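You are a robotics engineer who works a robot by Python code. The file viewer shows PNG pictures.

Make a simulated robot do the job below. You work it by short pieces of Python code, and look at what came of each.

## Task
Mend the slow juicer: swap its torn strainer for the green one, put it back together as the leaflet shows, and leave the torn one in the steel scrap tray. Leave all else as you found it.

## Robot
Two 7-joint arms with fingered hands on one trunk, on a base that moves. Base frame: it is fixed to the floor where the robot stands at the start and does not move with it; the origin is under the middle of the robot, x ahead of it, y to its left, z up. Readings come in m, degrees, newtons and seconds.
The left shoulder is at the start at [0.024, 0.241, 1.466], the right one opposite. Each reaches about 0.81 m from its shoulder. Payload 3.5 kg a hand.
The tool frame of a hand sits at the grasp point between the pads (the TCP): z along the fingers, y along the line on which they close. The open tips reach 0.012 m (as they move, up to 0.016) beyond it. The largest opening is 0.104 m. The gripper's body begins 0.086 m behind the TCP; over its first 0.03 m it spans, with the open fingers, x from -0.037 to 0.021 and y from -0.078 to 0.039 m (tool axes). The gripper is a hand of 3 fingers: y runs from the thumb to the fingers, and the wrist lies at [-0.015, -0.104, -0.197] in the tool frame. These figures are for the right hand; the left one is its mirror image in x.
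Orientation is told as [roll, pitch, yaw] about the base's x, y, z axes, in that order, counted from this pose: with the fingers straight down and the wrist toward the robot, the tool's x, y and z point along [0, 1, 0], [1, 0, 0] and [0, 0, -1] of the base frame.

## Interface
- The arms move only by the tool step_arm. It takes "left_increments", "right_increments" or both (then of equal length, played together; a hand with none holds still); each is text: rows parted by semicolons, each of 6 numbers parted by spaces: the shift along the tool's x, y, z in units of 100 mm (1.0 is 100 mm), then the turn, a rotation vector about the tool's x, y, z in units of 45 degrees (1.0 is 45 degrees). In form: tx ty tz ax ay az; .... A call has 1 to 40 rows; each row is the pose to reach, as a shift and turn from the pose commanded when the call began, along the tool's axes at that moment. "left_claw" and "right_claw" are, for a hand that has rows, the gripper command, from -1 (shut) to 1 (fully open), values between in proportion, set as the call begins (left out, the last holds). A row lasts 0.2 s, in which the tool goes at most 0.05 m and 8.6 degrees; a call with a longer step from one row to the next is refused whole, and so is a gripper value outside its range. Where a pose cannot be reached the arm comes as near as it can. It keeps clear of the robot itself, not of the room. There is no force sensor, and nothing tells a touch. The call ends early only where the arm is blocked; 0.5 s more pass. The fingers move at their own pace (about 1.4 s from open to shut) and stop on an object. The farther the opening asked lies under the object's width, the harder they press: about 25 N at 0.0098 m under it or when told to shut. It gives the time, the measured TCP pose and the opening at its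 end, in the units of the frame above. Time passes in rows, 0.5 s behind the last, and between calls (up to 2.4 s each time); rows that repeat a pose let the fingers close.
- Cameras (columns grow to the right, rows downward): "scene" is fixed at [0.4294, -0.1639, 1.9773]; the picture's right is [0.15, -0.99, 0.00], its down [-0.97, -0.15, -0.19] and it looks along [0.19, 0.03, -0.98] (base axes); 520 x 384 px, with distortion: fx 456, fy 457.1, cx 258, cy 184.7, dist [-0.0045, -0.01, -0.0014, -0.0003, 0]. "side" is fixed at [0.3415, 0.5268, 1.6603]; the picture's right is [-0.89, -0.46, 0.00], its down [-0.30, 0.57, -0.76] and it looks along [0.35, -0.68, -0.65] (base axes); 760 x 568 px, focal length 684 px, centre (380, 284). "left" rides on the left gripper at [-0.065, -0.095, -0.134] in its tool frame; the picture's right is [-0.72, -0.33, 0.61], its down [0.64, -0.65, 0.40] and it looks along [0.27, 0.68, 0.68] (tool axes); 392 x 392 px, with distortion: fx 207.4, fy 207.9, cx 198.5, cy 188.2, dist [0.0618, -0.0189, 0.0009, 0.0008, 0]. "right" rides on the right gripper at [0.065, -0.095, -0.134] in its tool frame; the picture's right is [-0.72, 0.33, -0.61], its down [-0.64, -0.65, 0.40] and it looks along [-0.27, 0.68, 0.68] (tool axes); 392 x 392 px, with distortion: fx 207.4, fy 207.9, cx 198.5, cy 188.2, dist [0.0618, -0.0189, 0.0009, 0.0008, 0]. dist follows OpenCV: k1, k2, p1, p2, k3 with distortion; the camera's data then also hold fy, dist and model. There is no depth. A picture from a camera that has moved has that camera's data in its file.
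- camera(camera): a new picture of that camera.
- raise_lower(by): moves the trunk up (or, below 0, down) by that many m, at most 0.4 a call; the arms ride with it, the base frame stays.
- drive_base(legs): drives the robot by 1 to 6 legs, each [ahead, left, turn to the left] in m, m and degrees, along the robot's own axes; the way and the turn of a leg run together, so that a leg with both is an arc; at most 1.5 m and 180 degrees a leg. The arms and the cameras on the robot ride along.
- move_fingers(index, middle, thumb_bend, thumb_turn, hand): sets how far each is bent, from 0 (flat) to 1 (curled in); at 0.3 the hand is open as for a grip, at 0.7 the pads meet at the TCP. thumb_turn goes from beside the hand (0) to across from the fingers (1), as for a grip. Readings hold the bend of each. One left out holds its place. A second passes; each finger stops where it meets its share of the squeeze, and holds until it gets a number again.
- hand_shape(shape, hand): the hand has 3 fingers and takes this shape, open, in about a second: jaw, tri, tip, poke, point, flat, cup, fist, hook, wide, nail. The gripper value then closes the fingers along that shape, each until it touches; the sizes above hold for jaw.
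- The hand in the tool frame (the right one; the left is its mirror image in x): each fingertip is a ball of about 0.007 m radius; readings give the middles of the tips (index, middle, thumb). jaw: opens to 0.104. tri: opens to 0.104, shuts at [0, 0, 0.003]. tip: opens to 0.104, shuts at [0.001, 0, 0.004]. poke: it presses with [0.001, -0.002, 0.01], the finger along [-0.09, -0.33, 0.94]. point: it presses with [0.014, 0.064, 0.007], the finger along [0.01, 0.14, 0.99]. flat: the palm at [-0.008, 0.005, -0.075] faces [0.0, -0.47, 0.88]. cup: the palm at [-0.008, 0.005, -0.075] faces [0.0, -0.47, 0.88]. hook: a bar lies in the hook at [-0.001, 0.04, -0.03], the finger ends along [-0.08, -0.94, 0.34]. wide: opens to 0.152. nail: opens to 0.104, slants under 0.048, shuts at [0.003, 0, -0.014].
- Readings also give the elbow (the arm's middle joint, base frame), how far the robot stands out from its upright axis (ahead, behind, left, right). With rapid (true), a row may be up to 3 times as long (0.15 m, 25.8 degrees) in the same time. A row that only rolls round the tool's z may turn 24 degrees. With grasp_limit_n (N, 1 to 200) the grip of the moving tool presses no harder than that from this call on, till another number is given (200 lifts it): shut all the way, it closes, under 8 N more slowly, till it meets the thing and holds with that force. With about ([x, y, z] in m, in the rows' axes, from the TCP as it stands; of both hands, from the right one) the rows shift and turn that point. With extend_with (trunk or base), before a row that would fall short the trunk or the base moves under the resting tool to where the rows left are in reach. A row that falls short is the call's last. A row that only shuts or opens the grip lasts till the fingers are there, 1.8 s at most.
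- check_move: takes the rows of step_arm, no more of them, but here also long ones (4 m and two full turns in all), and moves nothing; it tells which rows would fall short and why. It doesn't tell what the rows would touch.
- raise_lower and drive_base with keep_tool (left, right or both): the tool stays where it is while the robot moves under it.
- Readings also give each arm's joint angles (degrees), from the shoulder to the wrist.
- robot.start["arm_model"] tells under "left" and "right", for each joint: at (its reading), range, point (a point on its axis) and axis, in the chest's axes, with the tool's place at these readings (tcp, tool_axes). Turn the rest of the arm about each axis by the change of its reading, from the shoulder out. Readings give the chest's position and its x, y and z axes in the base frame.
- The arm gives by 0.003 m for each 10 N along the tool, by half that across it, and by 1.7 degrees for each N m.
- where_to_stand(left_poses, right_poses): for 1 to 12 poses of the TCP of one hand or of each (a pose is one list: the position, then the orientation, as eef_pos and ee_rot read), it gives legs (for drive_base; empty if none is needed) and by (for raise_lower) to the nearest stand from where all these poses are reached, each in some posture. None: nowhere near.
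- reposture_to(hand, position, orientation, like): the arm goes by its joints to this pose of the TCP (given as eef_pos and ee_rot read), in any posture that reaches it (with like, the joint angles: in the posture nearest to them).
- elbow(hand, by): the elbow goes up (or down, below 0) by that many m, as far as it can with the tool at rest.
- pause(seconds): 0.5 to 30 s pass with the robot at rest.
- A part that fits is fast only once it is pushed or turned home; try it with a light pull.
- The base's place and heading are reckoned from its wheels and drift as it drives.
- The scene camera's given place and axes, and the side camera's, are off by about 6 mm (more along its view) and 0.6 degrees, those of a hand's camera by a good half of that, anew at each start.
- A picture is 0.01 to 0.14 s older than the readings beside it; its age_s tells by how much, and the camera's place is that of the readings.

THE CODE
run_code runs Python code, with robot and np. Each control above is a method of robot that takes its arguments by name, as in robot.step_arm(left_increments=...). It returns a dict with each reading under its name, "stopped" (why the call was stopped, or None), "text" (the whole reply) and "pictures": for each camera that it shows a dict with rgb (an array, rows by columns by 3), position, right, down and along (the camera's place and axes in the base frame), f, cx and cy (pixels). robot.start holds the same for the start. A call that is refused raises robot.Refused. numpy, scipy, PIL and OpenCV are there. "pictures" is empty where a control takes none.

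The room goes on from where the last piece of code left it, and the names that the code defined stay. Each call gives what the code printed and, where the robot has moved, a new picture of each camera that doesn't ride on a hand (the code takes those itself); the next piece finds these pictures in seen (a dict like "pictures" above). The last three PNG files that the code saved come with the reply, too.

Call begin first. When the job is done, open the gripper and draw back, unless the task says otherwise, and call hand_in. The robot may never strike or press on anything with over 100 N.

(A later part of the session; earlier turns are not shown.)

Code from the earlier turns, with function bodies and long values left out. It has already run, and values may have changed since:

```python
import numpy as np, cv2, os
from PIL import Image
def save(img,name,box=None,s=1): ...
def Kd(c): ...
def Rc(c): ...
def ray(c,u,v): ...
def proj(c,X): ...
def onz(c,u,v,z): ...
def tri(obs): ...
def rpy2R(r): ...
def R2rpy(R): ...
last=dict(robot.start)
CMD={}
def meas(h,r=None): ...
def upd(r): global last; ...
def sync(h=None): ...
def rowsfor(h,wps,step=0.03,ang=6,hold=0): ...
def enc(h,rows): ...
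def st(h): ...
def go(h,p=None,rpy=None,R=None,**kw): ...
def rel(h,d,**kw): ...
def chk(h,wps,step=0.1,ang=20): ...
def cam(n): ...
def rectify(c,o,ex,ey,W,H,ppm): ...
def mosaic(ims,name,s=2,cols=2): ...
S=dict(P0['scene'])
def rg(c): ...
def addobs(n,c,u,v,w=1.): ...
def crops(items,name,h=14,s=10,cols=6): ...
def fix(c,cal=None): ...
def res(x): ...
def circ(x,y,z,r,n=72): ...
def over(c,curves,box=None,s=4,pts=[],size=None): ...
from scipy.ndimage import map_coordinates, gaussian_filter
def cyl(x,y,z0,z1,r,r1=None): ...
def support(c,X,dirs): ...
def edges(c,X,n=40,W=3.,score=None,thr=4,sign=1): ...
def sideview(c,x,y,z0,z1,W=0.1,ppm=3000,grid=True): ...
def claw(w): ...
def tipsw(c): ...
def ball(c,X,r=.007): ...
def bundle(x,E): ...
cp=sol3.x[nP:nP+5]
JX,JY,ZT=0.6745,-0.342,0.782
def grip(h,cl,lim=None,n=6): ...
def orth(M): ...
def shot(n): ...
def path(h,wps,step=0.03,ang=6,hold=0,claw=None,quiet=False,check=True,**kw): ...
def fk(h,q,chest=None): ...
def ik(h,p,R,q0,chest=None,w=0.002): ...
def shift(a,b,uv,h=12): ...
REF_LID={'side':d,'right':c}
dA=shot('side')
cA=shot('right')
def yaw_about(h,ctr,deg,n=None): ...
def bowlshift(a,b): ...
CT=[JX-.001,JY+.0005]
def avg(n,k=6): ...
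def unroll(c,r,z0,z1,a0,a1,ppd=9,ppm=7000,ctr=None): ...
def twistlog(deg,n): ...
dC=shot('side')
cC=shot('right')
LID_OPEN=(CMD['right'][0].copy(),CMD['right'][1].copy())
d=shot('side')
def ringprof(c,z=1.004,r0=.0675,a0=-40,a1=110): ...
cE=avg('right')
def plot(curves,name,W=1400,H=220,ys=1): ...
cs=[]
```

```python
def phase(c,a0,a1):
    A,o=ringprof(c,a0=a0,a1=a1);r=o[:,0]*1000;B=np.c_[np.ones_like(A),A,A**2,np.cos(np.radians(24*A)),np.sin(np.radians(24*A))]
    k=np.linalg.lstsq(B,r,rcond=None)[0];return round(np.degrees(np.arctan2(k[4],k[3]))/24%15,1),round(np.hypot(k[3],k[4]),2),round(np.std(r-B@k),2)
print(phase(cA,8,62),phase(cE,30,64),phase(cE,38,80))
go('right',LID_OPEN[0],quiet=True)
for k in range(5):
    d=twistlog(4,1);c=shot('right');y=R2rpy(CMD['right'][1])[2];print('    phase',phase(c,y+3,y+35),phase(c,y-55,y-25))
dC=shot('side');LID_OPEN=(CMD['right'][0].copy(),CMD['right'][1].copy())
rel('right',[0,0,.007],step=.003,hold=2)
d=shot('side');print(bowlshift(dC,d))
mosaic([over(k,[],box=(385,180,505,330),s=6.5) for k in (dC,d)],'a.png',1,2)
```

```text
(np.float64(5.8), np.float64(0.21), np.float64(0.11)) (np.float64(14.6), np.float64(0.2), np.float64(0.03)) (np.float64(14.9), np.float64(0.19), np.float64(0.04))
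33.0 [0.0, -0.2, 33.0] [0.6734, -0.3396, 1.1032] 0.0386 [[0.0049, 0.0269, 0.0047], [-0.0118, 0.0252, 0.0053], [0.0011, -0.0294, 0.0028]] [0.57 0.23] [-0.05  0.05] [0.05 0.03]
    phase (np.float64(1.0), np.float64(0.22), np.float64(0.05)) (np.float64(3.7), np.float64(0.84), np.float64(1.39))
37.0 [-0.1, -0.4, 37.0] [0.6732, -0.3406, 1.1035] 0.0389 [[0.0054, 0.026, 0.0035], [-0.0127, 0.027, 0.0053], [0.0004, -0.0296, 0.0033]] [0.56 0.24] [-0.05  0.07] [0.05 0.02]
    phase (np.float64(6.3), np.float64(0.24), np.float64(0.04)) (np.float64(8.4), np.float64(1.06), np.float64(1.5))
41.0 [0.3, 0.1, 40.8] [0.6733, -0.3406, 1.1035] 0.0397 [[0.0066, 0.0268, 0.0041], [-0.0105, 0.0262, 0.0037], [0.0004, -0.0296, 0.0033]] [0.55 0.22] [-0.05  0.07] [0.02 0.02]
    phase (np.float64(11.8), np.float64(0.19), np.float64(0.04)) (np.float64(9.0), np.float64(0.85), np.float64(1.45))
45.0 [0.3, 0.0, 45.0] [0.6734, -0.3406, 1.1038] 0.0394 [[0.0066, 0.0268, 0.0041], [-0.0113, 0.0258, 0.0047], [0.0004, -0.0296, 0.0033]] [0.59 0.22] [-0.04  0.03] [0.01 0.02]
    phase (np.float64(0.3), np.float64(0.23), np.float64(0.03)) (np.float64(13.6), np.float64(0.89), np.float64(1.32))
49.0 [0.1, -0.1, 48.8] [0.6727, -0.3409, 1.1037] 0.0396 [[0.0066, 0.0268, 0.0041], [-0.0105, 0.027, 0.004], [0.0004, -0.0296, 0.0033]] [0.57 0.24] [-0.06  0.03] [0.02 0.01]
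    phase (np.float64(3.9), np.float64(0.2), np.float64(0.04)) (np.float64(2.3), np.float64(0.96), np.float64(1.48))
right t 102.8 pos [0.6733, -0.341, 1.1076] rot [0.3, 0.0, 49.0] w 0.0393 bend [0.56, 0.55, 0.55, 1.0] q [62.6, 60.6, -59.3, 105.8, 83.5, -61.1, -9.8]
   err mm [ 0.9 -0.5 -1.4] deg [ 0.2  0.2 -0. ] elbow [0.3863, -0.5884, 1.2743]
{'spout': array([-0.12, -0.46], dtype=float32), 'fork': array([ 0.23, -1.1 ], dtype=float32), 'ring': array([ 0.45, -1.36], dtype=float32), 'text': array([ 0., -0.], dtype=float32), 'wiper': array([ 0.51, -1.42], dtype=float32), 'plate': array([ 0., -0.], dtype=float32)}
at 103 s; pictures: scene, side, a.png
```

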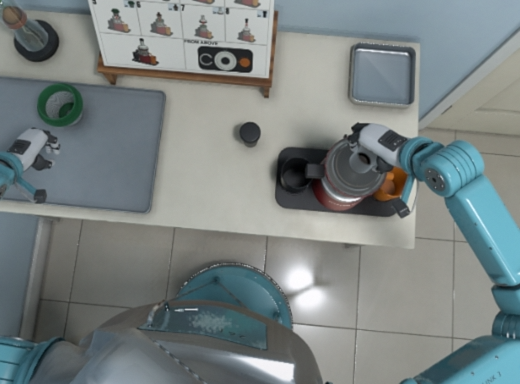

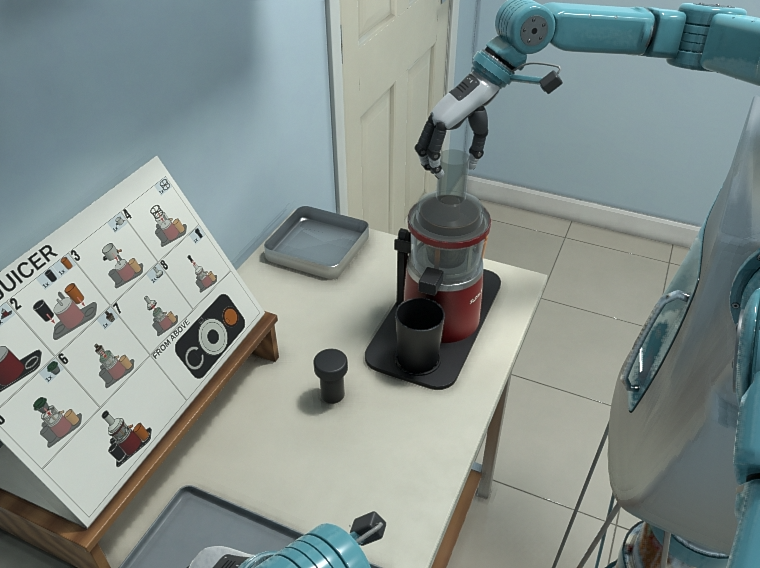

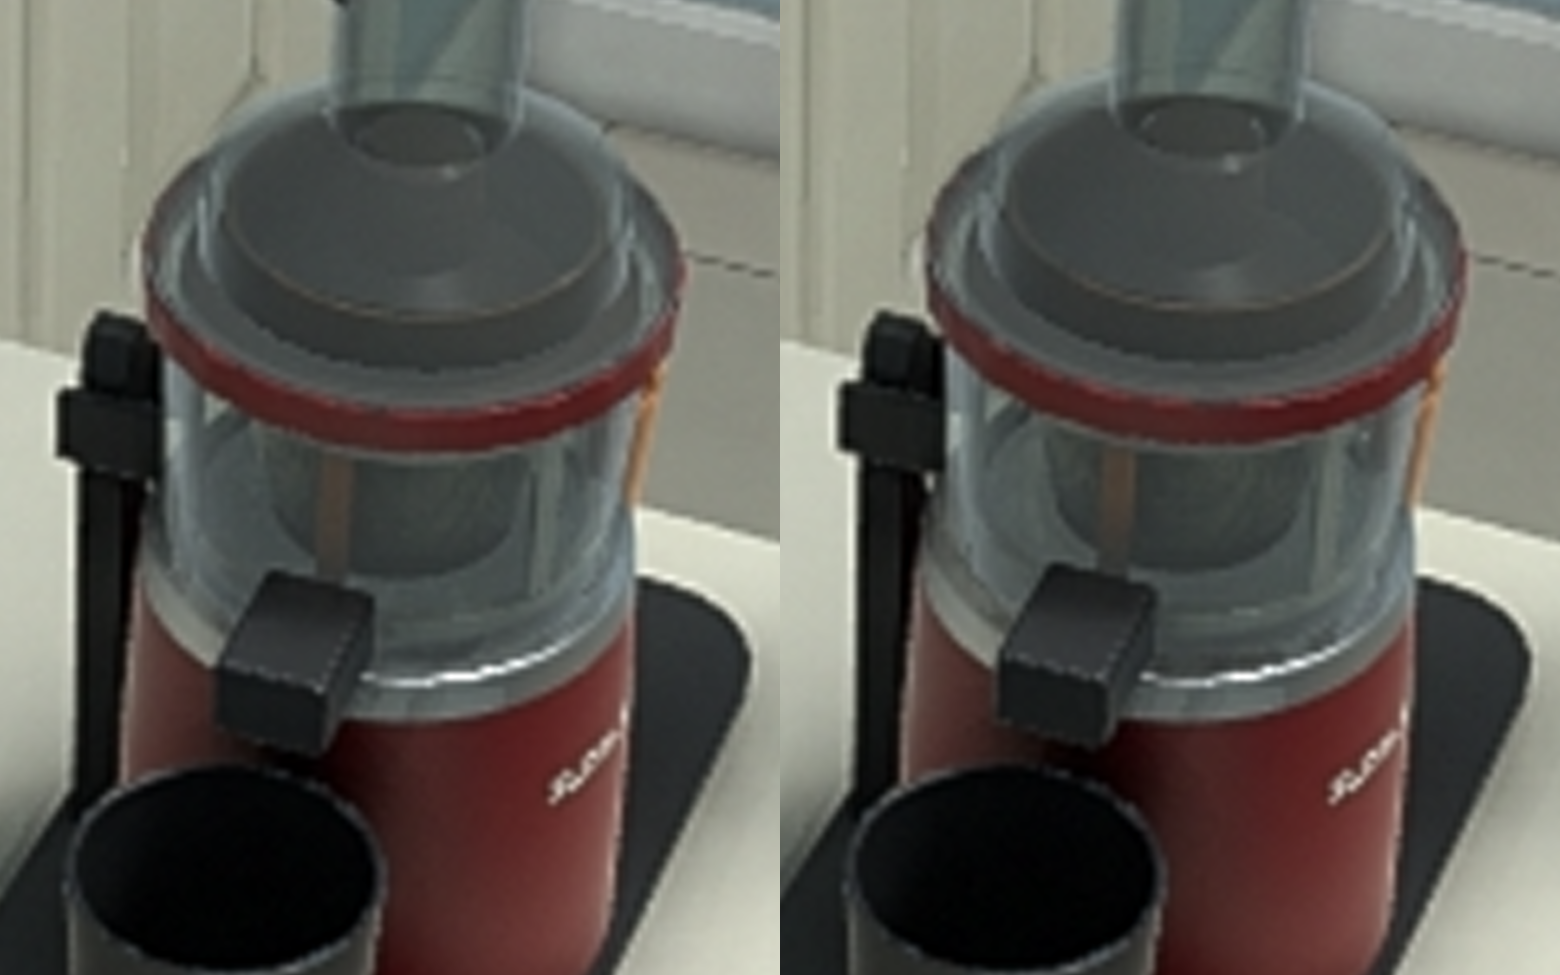

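```python
go('right',LID_OPEN[0]+[0,0,-.001],step=.003,hold=2,quiet=True)
go('right',LID_OPEN[0]+[0,0,.0005],quiet=True)
def pulltest(dz=.007):
    global dC,LID_OPEN
    dC=shot('side');LID_OPEN=(CMD['right'][0].copy(),CMD['right'][1].copy())
    rel('right',[0,0,dz],step=.003,hold=2,quiet=True)
    d=shot('side');b=bowlshift(dC,d);print('PULL fork',b['fork'],'wiper',b['wiper'],'ring',b['ring'])
    return d,b['fork'][1]>-0.4
free=False
for j in range(3):
    for k in range(3):
        d=twistlog(5,1);c=shot('right');y=R2rpy(CMD['right'][1])[2];print('    phase',phase(c,-70,-50) if y>60 else phase(c,y+3,y+30),'ring',bowlshift(dA,d)['ring'])
    d,free=pulltest()
    if free: break
    go('right',LID_OPEN[0]+[0,0,-.001],step=.003,hold=2,quiet=True);go('right',LID_OPEN[0],quiet=True)
print(free);st('right')
mosaic([over(k,[],box=(385,180,505,330),s=6.5) for k in (dC,d)],'a.png',1,2)
```

```text
54.0 [0.3, 0.0, 53.9] [0.674, -0.3405, 1.104] 0.0401 [[0.0066, 0.0268, 0.0041], [-0.0105, 0.0258, 0.0042], [0.0011, -0.0303, 0.0024]] [0.38 0.09] [-0.05 -0.1 ] [0.03 0.02]
    phase (np.float64(7.9), np.float64(0.24), np.float64(0.04)) ring [ 0.26 -0.74]
59.0 [0.4, 0.1, 59.0] [0.6736, -0.3405, 1.1044] 0.0401 [[0.0066, 0.0268, 0.0041], [-0.0105, 0.0258, 0.0042], [0.0011, -0.0303, 0.0024]] [0.38 0.07] [-0.06 -0.08] [0.01 0.02]
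    phase (np.float64(13.7), np.float64(0.26), np.float64(0.05)) ring [-0.12 -0.88]
64.0 [0.3, 0.0, 63.8] [0.6734, -0.3407, 1.1045] 0.0401 [[0.0066, 0.0268, 0.0041], [-0.0105, 0.0258, 0.0042], [0.0011, -0.0303, 0.0024]] [0.4  0.08] [-0.06 -0.09] [0.02 0.02]
    phase (np.float64(7.5), np.float64(0.23), np.float64(0.03)) ring [ 0.54 -0.79]
PULL fork [ 0.06 -1.51] wiper [ 0.32 -2.18] ring [ 0.79 -2.17]
69.0 [0.2, 0.0, 69.0] [0.6721, -0.3401, 1.1042] 0.04 [[0.0051, 0.0255, 0.0037], [-0.0107, 0.0267, 0.0044], [-0.0004, -0.0303, 0.0032]] [0.53 0.19] [-0.11  0.03] [0.03 0.02]
    phase (np.float64(13.7), np.float64(0.27), np.float64(0.05)) ring [ 0.05 -0.97]
74.0 [0.3, -0.2, 74.0] [0.6722, -0.3404, 1.1044] 0.0394 [[0.0049, 0.0253, 0.0041], [-0.0107, 0.0267, 0.0044], [0.0005, -0.0304, 0.0029]] [0.57 0.21] [-0.11  0.03] [0.02 0.02]
    phase (np.float64(1.9), np.float64(0.34), np.float64(0.04)) ring [-0.08 -0.96]
79.0 [0.4, 0.0, 79.0] [0.6721, -0.3406, 1.1045] 0.0394 [[0.0059, 0.0258, 0.0041], [-0.0107, 0.0267, 0.0044], [0.0005, -0.0304, 0.0029]] [0.57 0.17] [-0.13  0.05] [0.02 0.02]
    phase (np.float64(6.7), np.float64(0.34), np.float64(0.05)) ring [ 0.46 -1.07]
PULL fork [ 0.04 -0.81] wiper [ 0.08 -1.28] ring [ 1.01 -1.19]
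84.0 [0.2, -0.1, 83.8] [0.6729, -0.3409, 1.1041] 0.0396 [[0.0054, 0.0246, 0.0043], [-0.0107, 0.0267, 0.0044], [0.0007, -0.0296, 0.0034]] [0.5  0.12] [-0.15  0.04] [0.02 0.02]
    phase (np.float64(12.6), np.float64(0.38), np.float64(0.03)) ring [ 0.02 -1.15]
89.0 [0.2, -0.1, 88.8] [0.6729, -0.3413, 1.1045] 0.0395 [[0.0057, 0.0257, 0.0035], [-0.0107, 0.0267, 0.0044], [0.0007, -0.0296, 0.0034]] [0.48 0.11] [-0.15  0.03] [0.01 0.03]
    phase (np.float64(2.7), np.float64(0.32), np.float64(0.03)) ring [ 0.26 -1.11]
94.0 [-0.1, -0.1, 93.7] [0.6729, -0.3411, 1.1044] 0.0396 [[0.0049, 0.025, 0.0041], [-0.0107, 0.0267, 0.0044], [0.0001, -0.0302, 0.0032]] [0.37 0.03] [-0.19  0.01] [0.01 0.03]
    phase (np.float64(7.9), np.float64(0.16), np.float64(0.16)) ring [-0.17 -1.2 ]
PULL fork [ 0.09 -0.63] wiper [ 0.04 -1.06] ring [ 0.18 -1.12]
False
right t 124.0 pos [0.6715, -0.3415, 1.1053] rot [-0.1, 0.0, 93.8] w 0.0386 bend [0.56, 0.55, 0.55, 1.0] q [67.1, 48.5, -58.2, 82.1, 105.5, -83.8, -65.5]
at 124 s; pictures: scene, side, a.png
```

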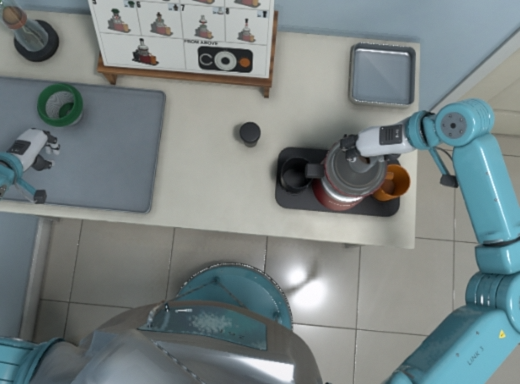

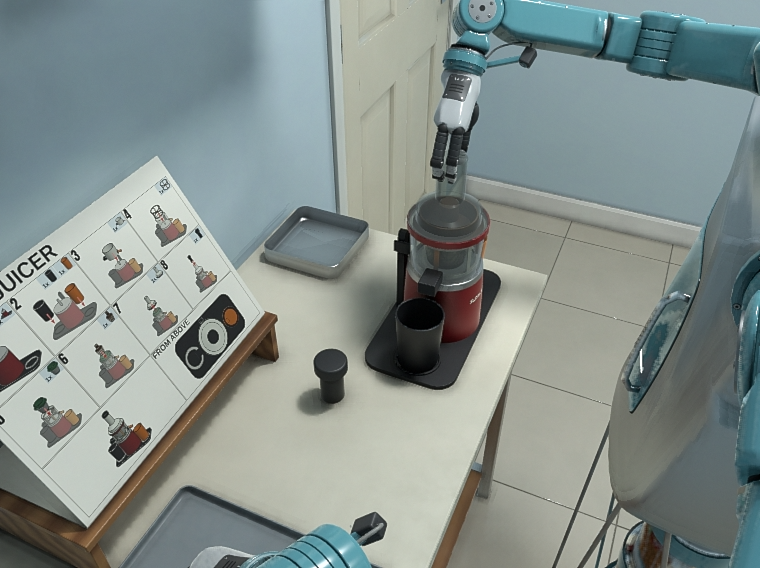

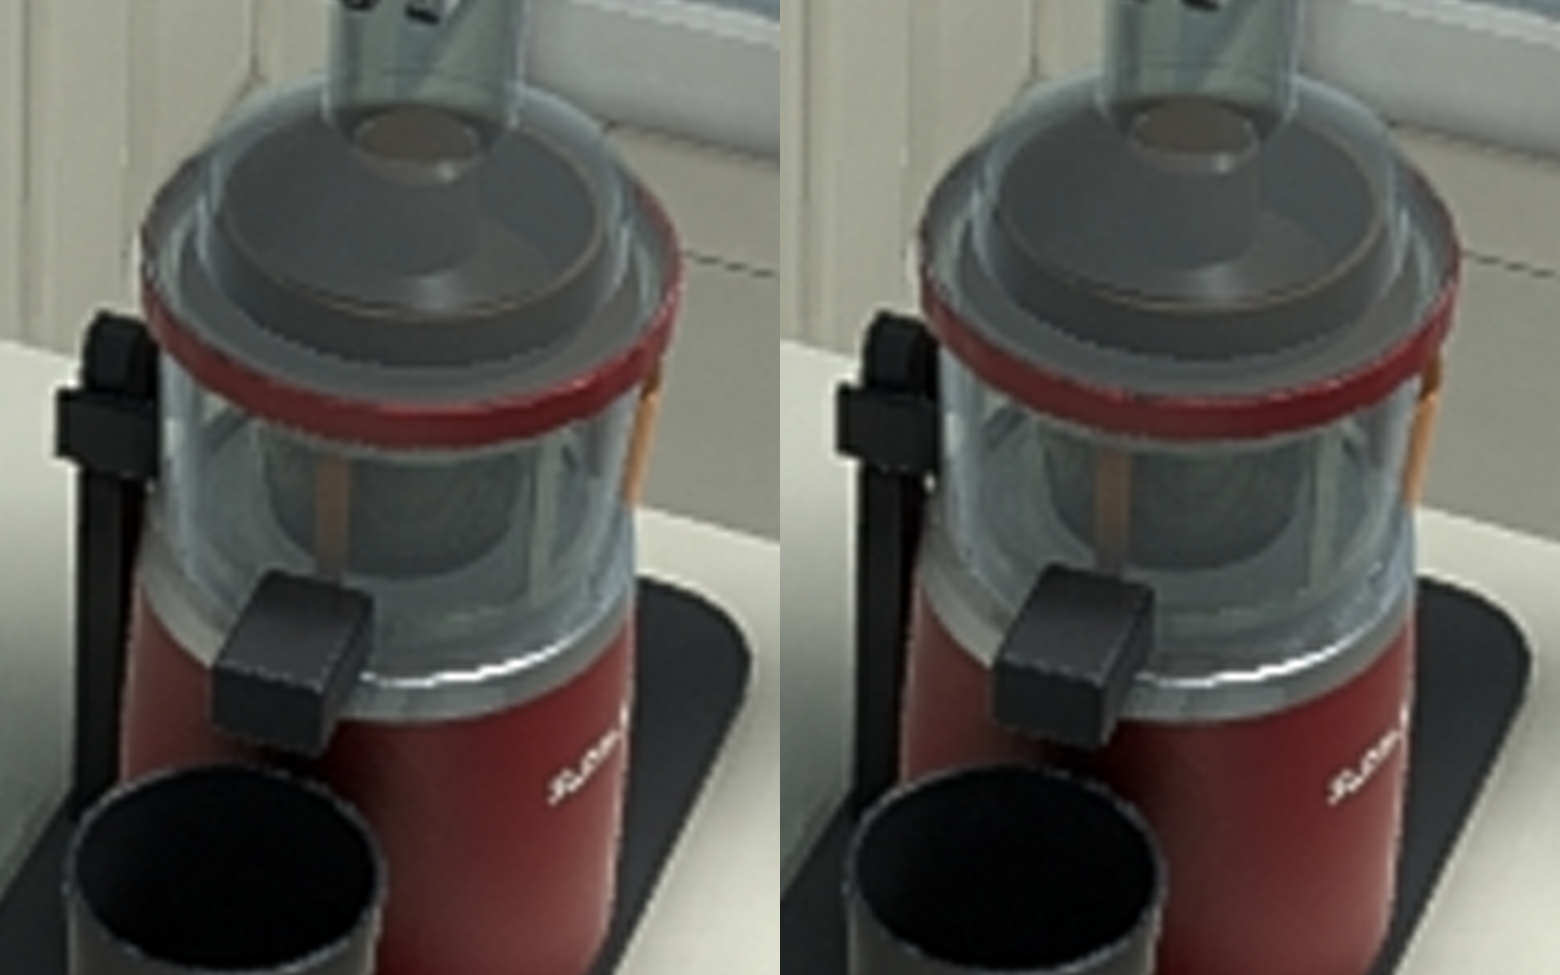

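```python
def regrip(yaw,z,lim=12,open_=0.075,xy=None):
    grip('right',claw(open_),n=3)
    xy=np.array(CT if xy is None else xy)
    Ry=rpy2R([0,0,yaw]);p=np.r_[xy,z]+Ry@np.array([.0015,0,0])
    go('right',p,R=Ry,ang=8,hold=2,quiet=True)
    grip('right',-1,lim)
regrip(0,1.1045)
TURNED=88
free=False
for j in range(4):
    path('right',[(p+[0,0,.0005*(i+1)/10],R) for i,(p,R) in enumerate(yaw_about('right',CT,20))],hold=2,quiet=True);TURNED+=20
    d=shot('side');print(TURNED,last['right_ee_rot'],last['right_eef_pos'],last['right_fingertips'],bowlshift(dA,d))
    d,free=pulltest()
    if free: break
    go('right',LID_OPEN[0]+[0,0,-.001],step=.003,hold=2,quiet=True);go('right',LID_OPEN[0],quiet=True)
print(free);st('right')
mosaic([over(k,[],box=(385,180,505,330),s=6.5) for k in (dC,d)],'a.png',1,2)
```

```text
right t 126.0 pos [0.6737, -0.3406, 1.1041] rot [0.0, 0.0, 93.8] w 0.0757 bend [0.41, 0.42, 0.41, 0.99] q [67.1, 48.4, -58.2, 81.9, 105.4, -83.8, -65.6]
   err mm [1.7 1.  1.6] deg [ 0.   0.  -0.2] elbow [0.4374, -0.5448, 1.2635]
   tips [[0.0069, 0.0444, 0.0049], [-0.0108, 0.0435, 0.0045], [-0.0002, -0.0456, 0.0037]]
right t 132.2 pos [0.6748, -0.3389, 1.1058] rot [0.3, -0.2, 0.1] w 0.0409 bend [0.54, 0.53, 0.54, 1.0] q [60.8, 56.2, -60.4, 120.2, 45.1, -80.2, 57.9]
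   err mm [1.3 1.1 1.3] deg [ 0.3 -0.2  0.1] elbow [0.4026, -0.5778, 1.2585]
   tips [[0.0062, 0.0272, 0.004], [-0.0113, 0.0287, 0.0042], [0.0001, -0.0277, 0.0036]]
108 [-0.1, -0.1, 19.9] [0.6736, -0.3392, 1.1058] [[0.0051, 0.0261, 0.0045], [-0.012, 0.0276, 0.0043], [0.0001, -0.0277, 0.0036]] {'spout': array([0.42, 0.13], dtype=float32), 'fork': array([-0.19,  0.02], dtype=float32), 'ring': array([ 0.39, -1.4 ], dtype=float32), 'text': array([-0.03,  0.03], dtype=float32), 'wiper': array([0.23, 0.45], dtype=float32), 'plate': array([0.01, 0.02], dtype=float32)}
PULL fork [ 0.19 -1.51] wiper [ 0.3  -1.52] ring [ 0.57 -1.93]
128 [0.2, 0.2, 40.1] [0.6735, -0.3397, 1.1077] [[0.0056, 0.0269, 0.0036], [-0.0105, 0.0275, 0.0035], [0.0009, -0.0287, 0.0032]] {'spout': array([0.36, 0.07], dtype=float32), 'fork': array([-0.21,  0.03], dtype=float32), 'ring': array([ 0.13, -1.65], dtype=float32), 'text': array([-0.07,  0.04], dtype=float32), 'wiper': array([0.15, 0.32], dtype=float32), 'plate': array([0.02, 0.01], dtype=float32)}
PULL fork [ 0.14 -1.16] wiper [ 0.32 -1.69] ring [-0.24 -1.7 ]
148 [0.0, 0.1, 59.8] [0.6713, -0.3413, 1.1086] [[0.0056, 0.0269, 0.0036], [-0.011, 0.0289, 0.0032], [0.0008, -0.0296, 0.0032]] {'spout': array([ 0.28, -0.05], dtype=float32), 'fork': array([-0.41, -0.03], dtype=float32), 'ring': array([ 0.23, -1.73], dtype=float32), 'text': array([-0.1 ,  0.05], dtype=float32), 'wiper': array([0.08, 0.1 ], dtype=float32), 'plate': array([0.01, 0.02], dtype=float32)}
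PULL fork [ 0.34 -0.63] wiper [ 0.2  -1.09] ring [ 0.62 -1.19]
168 [0.1, 0.0, 80.1] [0.6729, -0.341, 1.1076] [[0.0064, 0.0254, 0.0045], [-0.01, 0.0283, 0.0034], [0.0018, -0.0286, 0.0022]] {'spout': array([-0.43, -0.46], dtype=float32), 'fork': array([-0.64, -0.07], dtype=float32), 'ring': array([-0.19, -1.73], dtype=float32), 'text': array([-0.09,  0.06], dtype=float32), 'wiper': array([-0.59, -0.16], dtype=float32), 'plate': array([0.02, 0.02], dtype=float32)}
PULL fork [ 0.58 -0.21] wiper [ 0.69 -1.08] ring [ 0.74 -1.14]
True
right t 151.3 pos [0.6738, -0.3416, 1.112] rot [0.2, 0.1, 80.1] w 0.0402 bend [0.55, 0.53, 0.55, 1.0] q [66.4, 53.0, -58.2, 89.7, 102.3, -75.7, -50.3]
at 151 s; pictures: scene, side, a.png
```

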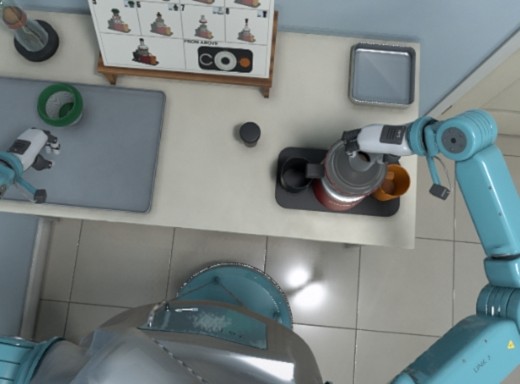

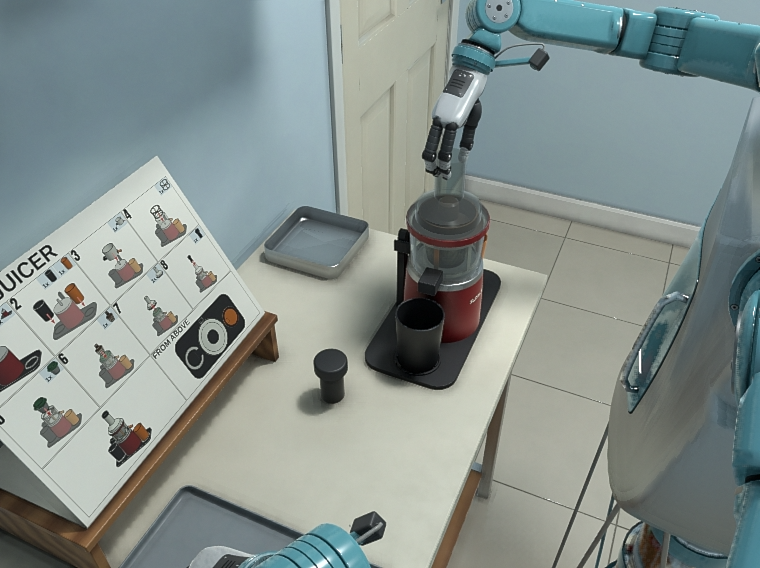

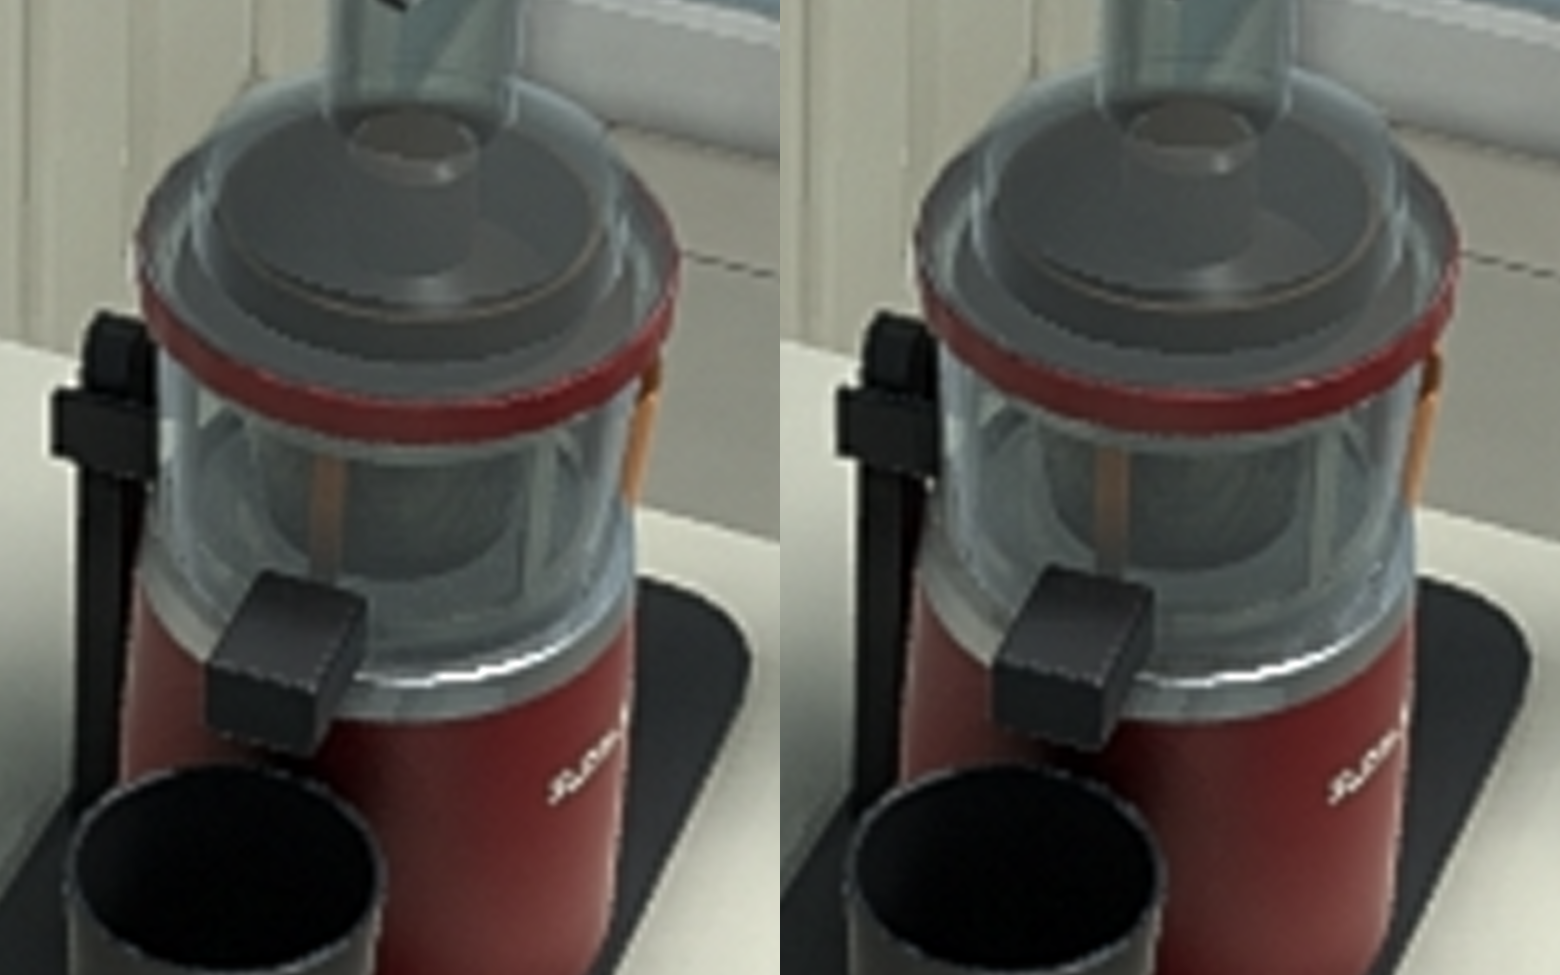

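```python
def pulltest(dz=.008):
    global dC,LID_OPEN
    dC=shot('side');LID_OPEN=(CMD['right'][0].copy(),CMD['right'][1].copy())
    rel('right',[0,0,dz],step=.003,hold=2,quiet=True)
    d=shot('side');b=bowlshift(dC,d);sp=shift(dC,d,(429,271),5);print('PULL fork',b['fork'],'wiper',b['wiper'],'spout top',sp,'ring',b['ring'])
    return d,(sp[1]-b['ring'][1]>0.9)
go('right',LID_OPEN[0]+[0,0,-.001],step=.003,hold=2,quiet=True);go('right',LID_OPEN[0],quiet=True)
CT=[JX-.0015,JY]
regrip(-10,1.1065)
for j in range(4):
    path('right',[(p+[0,0,.0005*(i+1)/10],R) for i,(p,R) in enumerate(yaw_about('right',CT,20))],hold=2,quiet=True);TURNED+=20
    d=shot('side');print(TURNED,last['right_ee_rot'],last['right_eef_pos'],last['right_fingertips'],bowlshift(dA,d))
    d,free=pulltest()
    if free: break
    go('right',LID_OPEN[0]+[0,0,-.001],step=.003,hold=2,quiet=True);go('right',LID_OPEN[0],quiet=True)
print(free);st('right')
mosaic([over(k,[],box=(385,180,505,330),s=6.5) for k in (dC,d)],'a.png',1,2)
```

```text
right t 154.8 pos [0.6733, -0.3417, 1.1075] rot [0.2, 0.1, 80.2] w 0.0747 bend [0.41, 0.42, 0.41, 0.99] q [65.7, 53.0, -58.2, 89.5, 102.2, -75.3, -50.8]
   err mm [ 1.3 -0.5  1. ] deg [-0.1  0.2  0.2] elbow [0.4193, -0.5627, 1.272]
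   tips [[0.0058, 0.0439, 0.0047], [-0.0109, 0.0443, 0.0036], [0.0002, -0.0462, 0.0031]]
right t 160.5 pos [0.6743, -0.341, 1.1073] rot [0.2, 0.0, -10.0] w 0.0421 bend [0.54, 0.53, 0.54, 1.0] q [63.7, 53.9, -63.4, 120.6, 42.3, -87.5, 69.0]
   err mm [ 1.  -0.5  0.8] deg [ 0.2 -0.  -0. ] elbow [0.4137, -0.5654, 1.259]
   tips [[0.0063, 0.0277, 0.004], [-0.0119, 0.0286, 0.0038], [-0.0006, -0.028, 0.0029]]
188 [-0.3, 0.0, 9.9] [0.674, -0.3407, 1.1062] [[0.0063, 0.0277, 0.004], [-0.0119, 0.0286, 0.0038], [-0.0008, -0.0289, 0.0029]] {'spout': array([0.34, 0.15], dtype=float32), 'fork': array([-0.18,  0.03], dtype=float32), 'ring': array([-0.43, -2.47], dtype=float32), 'text': array([-0.  , -0.01], dtype=float32), 'wiper': array([0.15, 0.13], dtype=float32), 'plate': array([-0.03,  0.02], dtype=float32)}
PULL fork [-0.   -0.03] wiper [ 0.03 -0.04] spout top [0.03 0.03] ring [0.37 0.02]
208 [0.1, 0.0, 29.3] [0.6742, -0.3404, 1.1084] [[0.0072, 0.0259, 0.0036], [-0.0118, 0.0281, 0.0032], [0.0032, -0.0276, 0.0028]] {'spout': array([0.54, 0.2 ], dtype=float32), 'fork': array([-0.13,  0.03], dtype=float32), 'ring': array([ 0.83, -2.26], dtype=float32), 'text': array([-0.09,  0.03], dtype=float32), 'wiper': array([0.36, 0.2 ], dtype=float32), 'plate': array([0.05, 0.03], dtype=float32)}
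PULL fork [ 0.02 -0.07] wiper [-0.02 -0.16] spout top [-0.03 -0.03] ring [ 5.05 -6.3 ]
True
right t 169.4 pos [0.673, -0.3404, 1.1169] rot [0.0, 0.1, 29.9] w 0.0386 bend [0.56, 0.52, 0.55, 1.0] q [65.0, 62.0, -62.1, 113.9, 67.8, -63.0, 20.2]
at 169 s; pictures: scene, side, a.png
```

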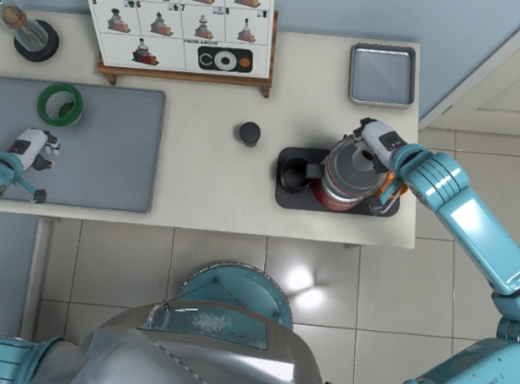

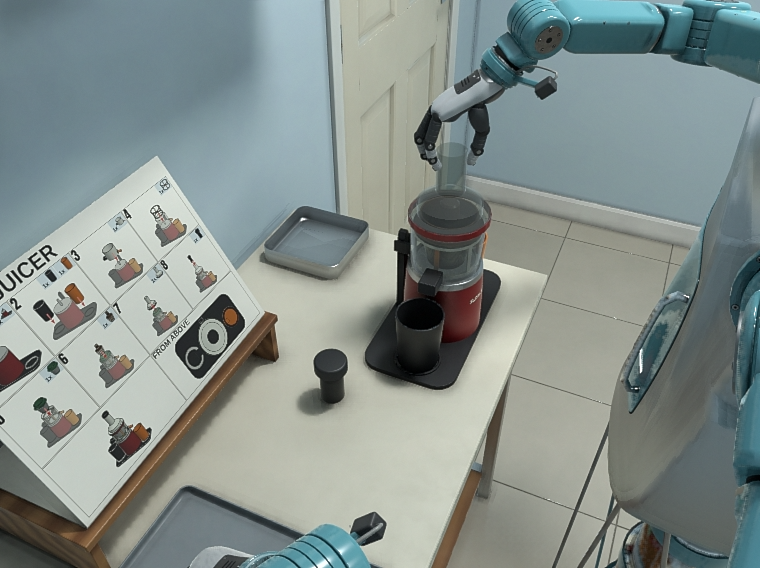

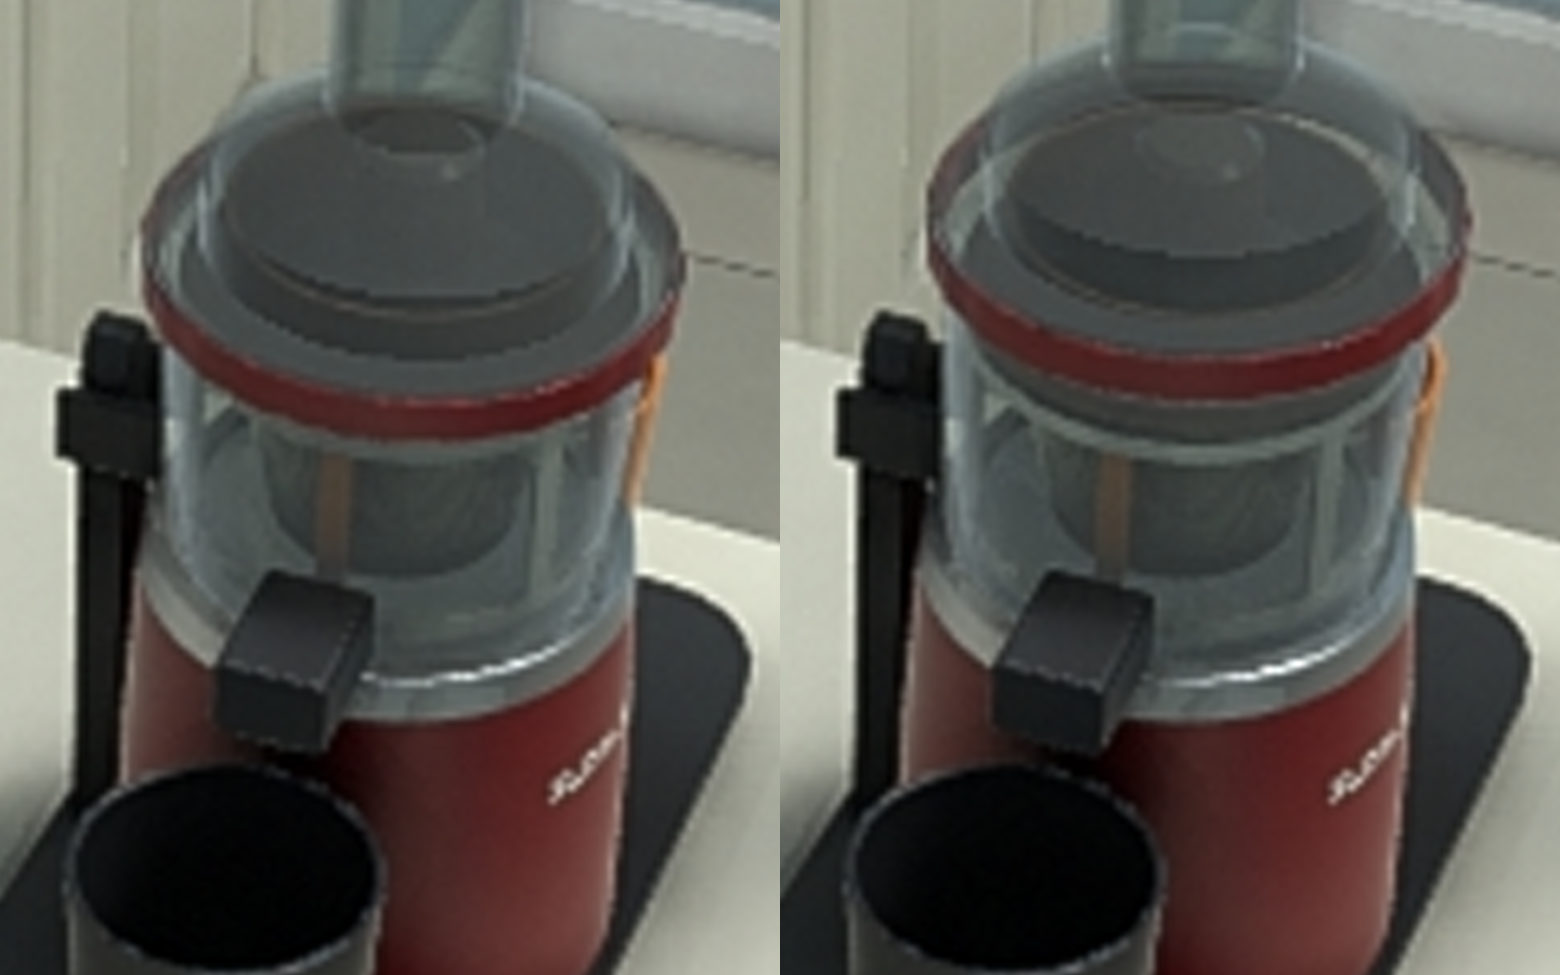

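```python
LID_FREE=(LID_OPEN[0].copy(),LID_OPEN[1].copy())
rel('right',[0,0,.065],step=.01,hold=2)
c=shot('right');d=shot('side');x,y,z=c['tool'][0];print(c['tool'][0],c['tips'])
dz=z-1.1085+.004
cur=[circ(CT[0],CT[1],cp[2]+dz,.024),circ(CT[0],CT[1],1.006+dz,.0678),circ(CT[0],CT[1],.997+dz,.0678)]
mosaic([over(c,cur,size=780),over(d,cur,box=(385,100,525,240),size=780)],'a.png',1,2)
save(d['rgb'],'b.png',(385,170,505,330),7)
```

```text
right t 171.3 pos [0.6742, -0.339, 1.1817] rot [0.0, 0.1, 29.9] w 0.0399 bend [0.55, 0.53, 0.56, 1.0] q [72.3, 60.9, -58.0, 113.6, 74.4, -71.9, 19.6]
   err mm [2.  1.7 1.2] deg [-0.   0.1 -0.1] elbow [0.3985, -0.5885, 1.3032]
[ 0.6742 -0.3394  1.1818] [[ 0.0057  0.0262  0.0037]
 [-0.0114  0.0288  0.0038]
 [-0.0004 -0.0263  0.003 ]]
at 171 s; pictures: scene, side, a.png, b.png
```

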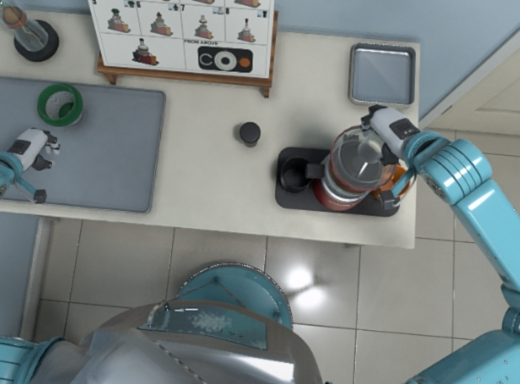

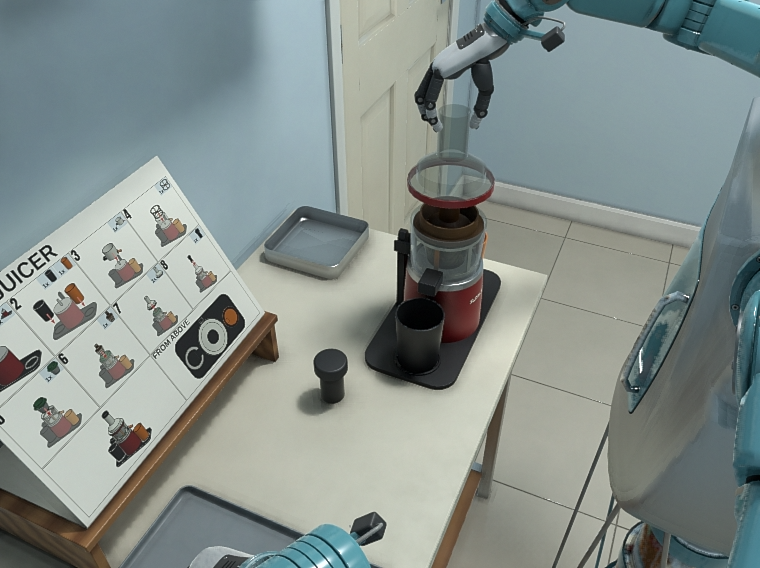

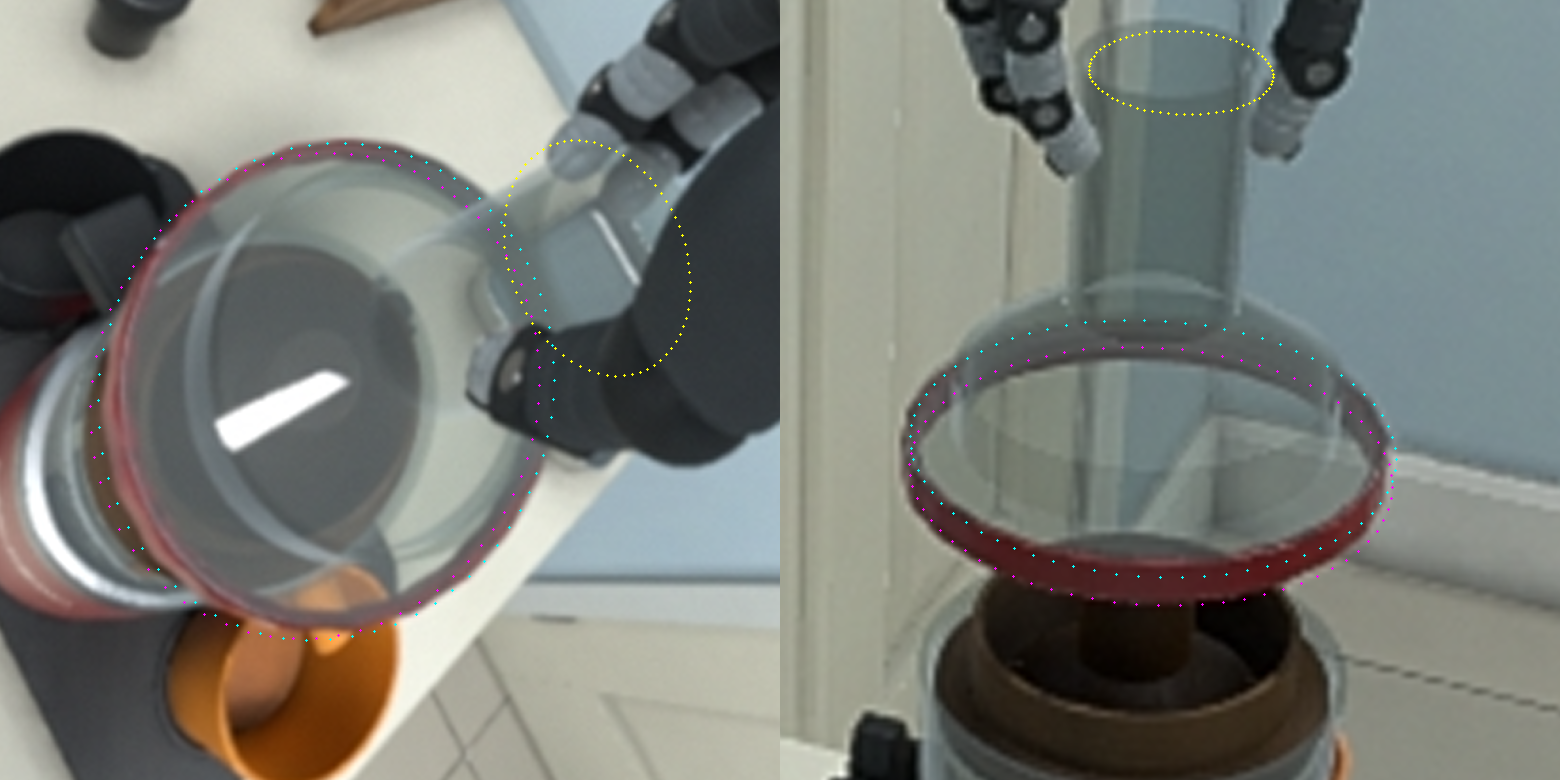

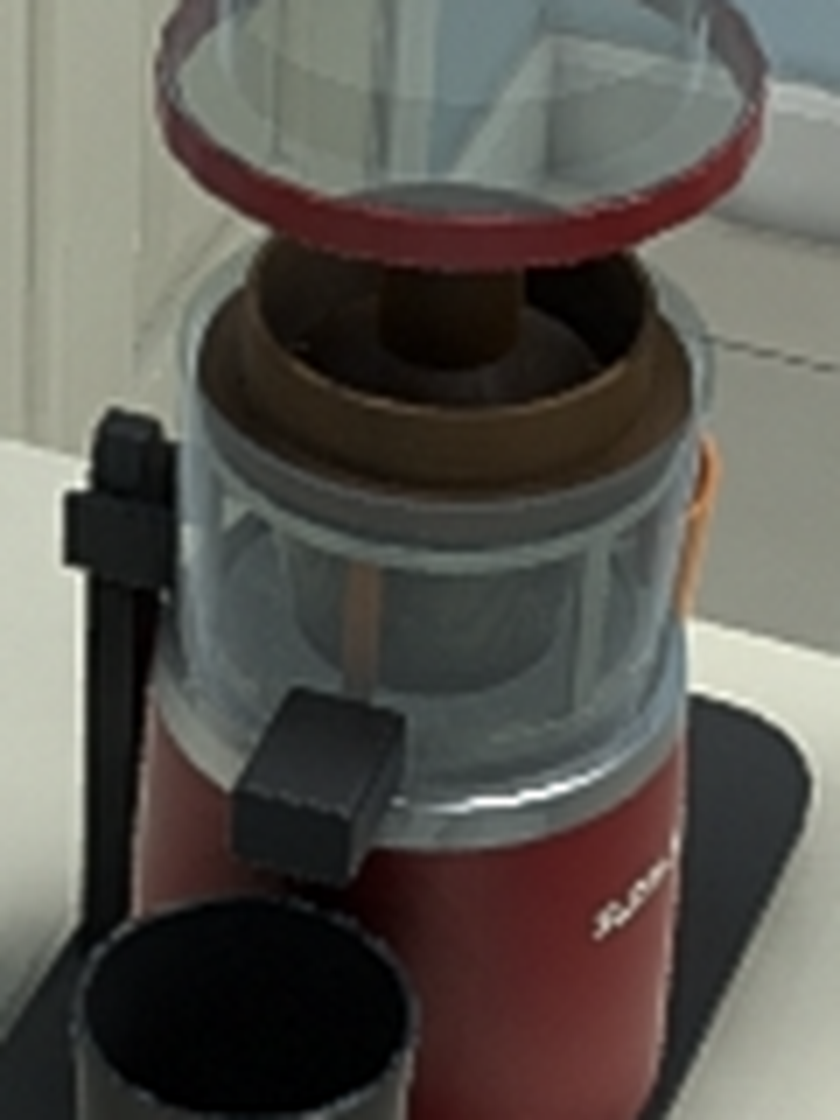

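```python
chN=(np.array(last['chest position']),np.array(last['chest axes']).T);print(chN[0])
def best(h,p,yaws,q0):
    out=[]
    for y in yaws:
        q,e=ik(h,np.array(p),rpy2R([0,0,y]),q0,chN);out.append((y,round(e,1),q.round(0).tolist()))
    return out
for p in ([.585,.055,.89],[.585,-.1,.88],[.70,0,.87],[.72,.02,.87],[.80,-.2,.87]):
    print(p);[print('   ',o) for o in best('right',p,(0,30,45),[50,10,-60,70,10,-60,50])]
for p in ([.674,-.342,1.01],[.674,-.342,1.11],[.70,0,.87],[.77,.39,.87]):
    print('L',p);[print('   ',o) for o in best('left',p,(0,-30,-50),[50,10,-60,70,10,-60,50])]
Sf=fix(S)
for n,uv,z in [('trayFL',(349,102),.81),('trayFR',(413,106),.81),('trayBR',(415,47),.81),('trayBL',(352,43),.81),('foot',(347,246),0),('foot2',(360,246),0),('matFR',(150,212),.785),('matBR',(165,92),.785),('edgeL',(0,211),.782)]: print(n,onz(Sf,*uv,z))
```

```text
[ 0.214  -0.0957  1.3452]
[0.585, 0.055, 0.89]
    (0, np.float64(0.0), [34.0, -17.0, -74.0, 66.0, -10.0, -81.0, 76.0])
    (30, np.float64(0.0), [38.0, -7.0, -76.0, 75.0, 5.0, -65.0, 50.0])
    (45, np.float64(0.0), [42.0, -3.0, -78.0, 76.0, 17.0, -57.0, 35.0])
[0.585, -0.1, 0.88]
    (0, np.float64(0.0), [27.0, 12.0, -68.0, 98.0, -7.0, -82.0, 70.0])
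    (30, np.float64(0.0), [34.0, 22.0, -73.0, 100.0, 10.0, -63.0, 47.0])
    (45, np.float64(0.0), [40.0, 25.0, -78.0, 99.0, 23.0, -53.0, 33.0])
[0.7, 0, 0.87]
    (0, np.float64(0.0), [45.0, -16.0, -67.0, 45.0, -2.0, -61.0, 68.0])
    (30, np.float64(0.0), [46.0, -7.0, -69.0, 53.0, 19.0, -47.0, 34.0])
    (45, np.float64(0.0), [48.0, -5.0, -68.0, 50.0, 35.0, -42.0, 9.0])
[0.72, 0.02, 0.87]
    (0, np.float64(0.6), [56.0, -22.0, -89.0, 29.0, 21.0, -52.0, 76.0])
    (30, np.float64(0.0), [50.0, -15.0, -65.0, 36.0, 21.0, -41.0, 28.0])
    (45, np.float64(0.0), [51.0, -16.0, -60.0, 31.0, 37.0, -37.0, -3.0])
[0.8, -0.2, 0.87]
    (0, np.float64(0.0), [49.0, 7.0, -58.0, 49.0, 16.0, -49.0, 47.0])
    (30, np.float64(0.0), [51.0, 9.0, -54.0, 42.0, 48.0, -39.0, -7.0])
    (45, np.float64(0.0), [53.0, 3.0, -37.0, 28.0, 57.0, -44.0, -45.0])
L [0.674, -0.342, 1.01]
    (0, np.float64(5.3), [70.0, -22.0, -90.0, 57.0, 30.0, -75.0, 86.0])
    (-30, np.float64(2.0), [71.0, -22.0, -90.0, 51.0, 39.0, -57.0, 55.0])
    (-50, np.float64(1.1), [72.0, -22.0, -90.0, 45.0, 56.0, -47.0, 25.0])
L [0.674, -0.342, 1.11]
    (0, np.float64(4.7), [85.0, -22.0, -90.0, 62.0, 46.0, -81.0, 86.0])
    (-30, np.float64(1.3), [86.0, -22.0, -90.0, 56.0, 54.0, -64.0, 55.0])
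    (-50, np.float64(0.2), [86.0, -22.0, -89.0, 49.0, 68.0, -54.0, 27.0])
L [0.7, 0, 0.87]
    (0, np.float64(0.0), [36.0, 19.0, -60.0, 83.0, 7.0, -65.0, 59.0])
    (-30, np.float64(0.0), [43.0, 27.0, -69.0, 81.0, 32.0, -45.0, 28.0])
    (-50, np.float64(0.0), [44.0, 26.0, -64.0, 74.0, 56.0, -42.0, -12.0])
L [0.77, 0.39, 0.87]
    (0, np.float64(0.0), [45.0, 34.0, -25.0, 30.0, 62.0, -38.0, -30.0])
    (-30, np.float64(2.7), [54.0, 31.0, -4.0, 11.0, 64.0, -53.0, -81.0])
    (-50, np.float64(5.4), [55.0, 31.0, -2.0, 11.0, 60.0, -64.0, -98.0])
trayFL [ 0.8966 -0.341   0.81  ]
trayFR [ 0.9122 -0.5123  0.81  ]
trayBR [ 1.0825 -0.5019  0.81  ]
trayBL [ 1.067 -0.329  0.81 ]
foot [ 0.5781 -0.5333  0.    ]
foot2 [ 0.5867 -0.5886  0.    ]
matFR [0.5254 0.1347 0.785 ]
matBR [0.8566 0.1588 0.785 ]
edgeL [0.4666 0.526  0.782 ]
at 171 s; pictures: none, as the robot has not moved
```

```python
def settle(h,zmin,dz=.002,thr=.0042,back=.002):
    while CMD[h][0][2]>zmin:
        rel(h,[0,0,-dz],quiet=True,hold=1,check=False)
        c=shot(h);e=c['tool'][0][2]-CMD[h][0][2];print('  cmd %.4f meas %.4f'%(CMD[h][0][2],c['tool'][0][2]),last[h+'_width'],last[h+'_ee_rot'])
        if e>thr:
            rel(h,[0,0,back],quiet=True,check=False);return True
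    return False
R30=rpy2R([0,0,30]);LIDP=np.array([0.59,0.055])
path('right',[([0.66,-0.25,1.19],R30),([0.61,-0.08,1.14],R30),([*LIDP,1.05],R30),([*LIDP,0.905],R30)],step=.02,hold=2)
c=shot('right');d=shot('side');x,y,z=c['tool'][0]
cur=[circ(x,y,z-.106,.0678),circ(x,y,ZT,.0678),circ(x,y,z+.015,.024)]
mosaic([over(c,cur,size=780),over(d,cur,size=780)],'a.png',1,2)
```

```text
right t 178.2 pos [0.5896, 0.0558, 0.9053] rot [0.0, 0.1, 29.9] w 0.0401 bend [0.55, 0.53, 0.56, 1.0] q [53.2, -5.2, -92.7, 77.0, 18.1, -64.3, 65.4]
   err mm [-0.4  0.8  0.3] deg [-0.   0.1 -0.1] elbow [0.4652, -0.281, 1.1532]
at 178 s; pictures: scene, side, a.png
```

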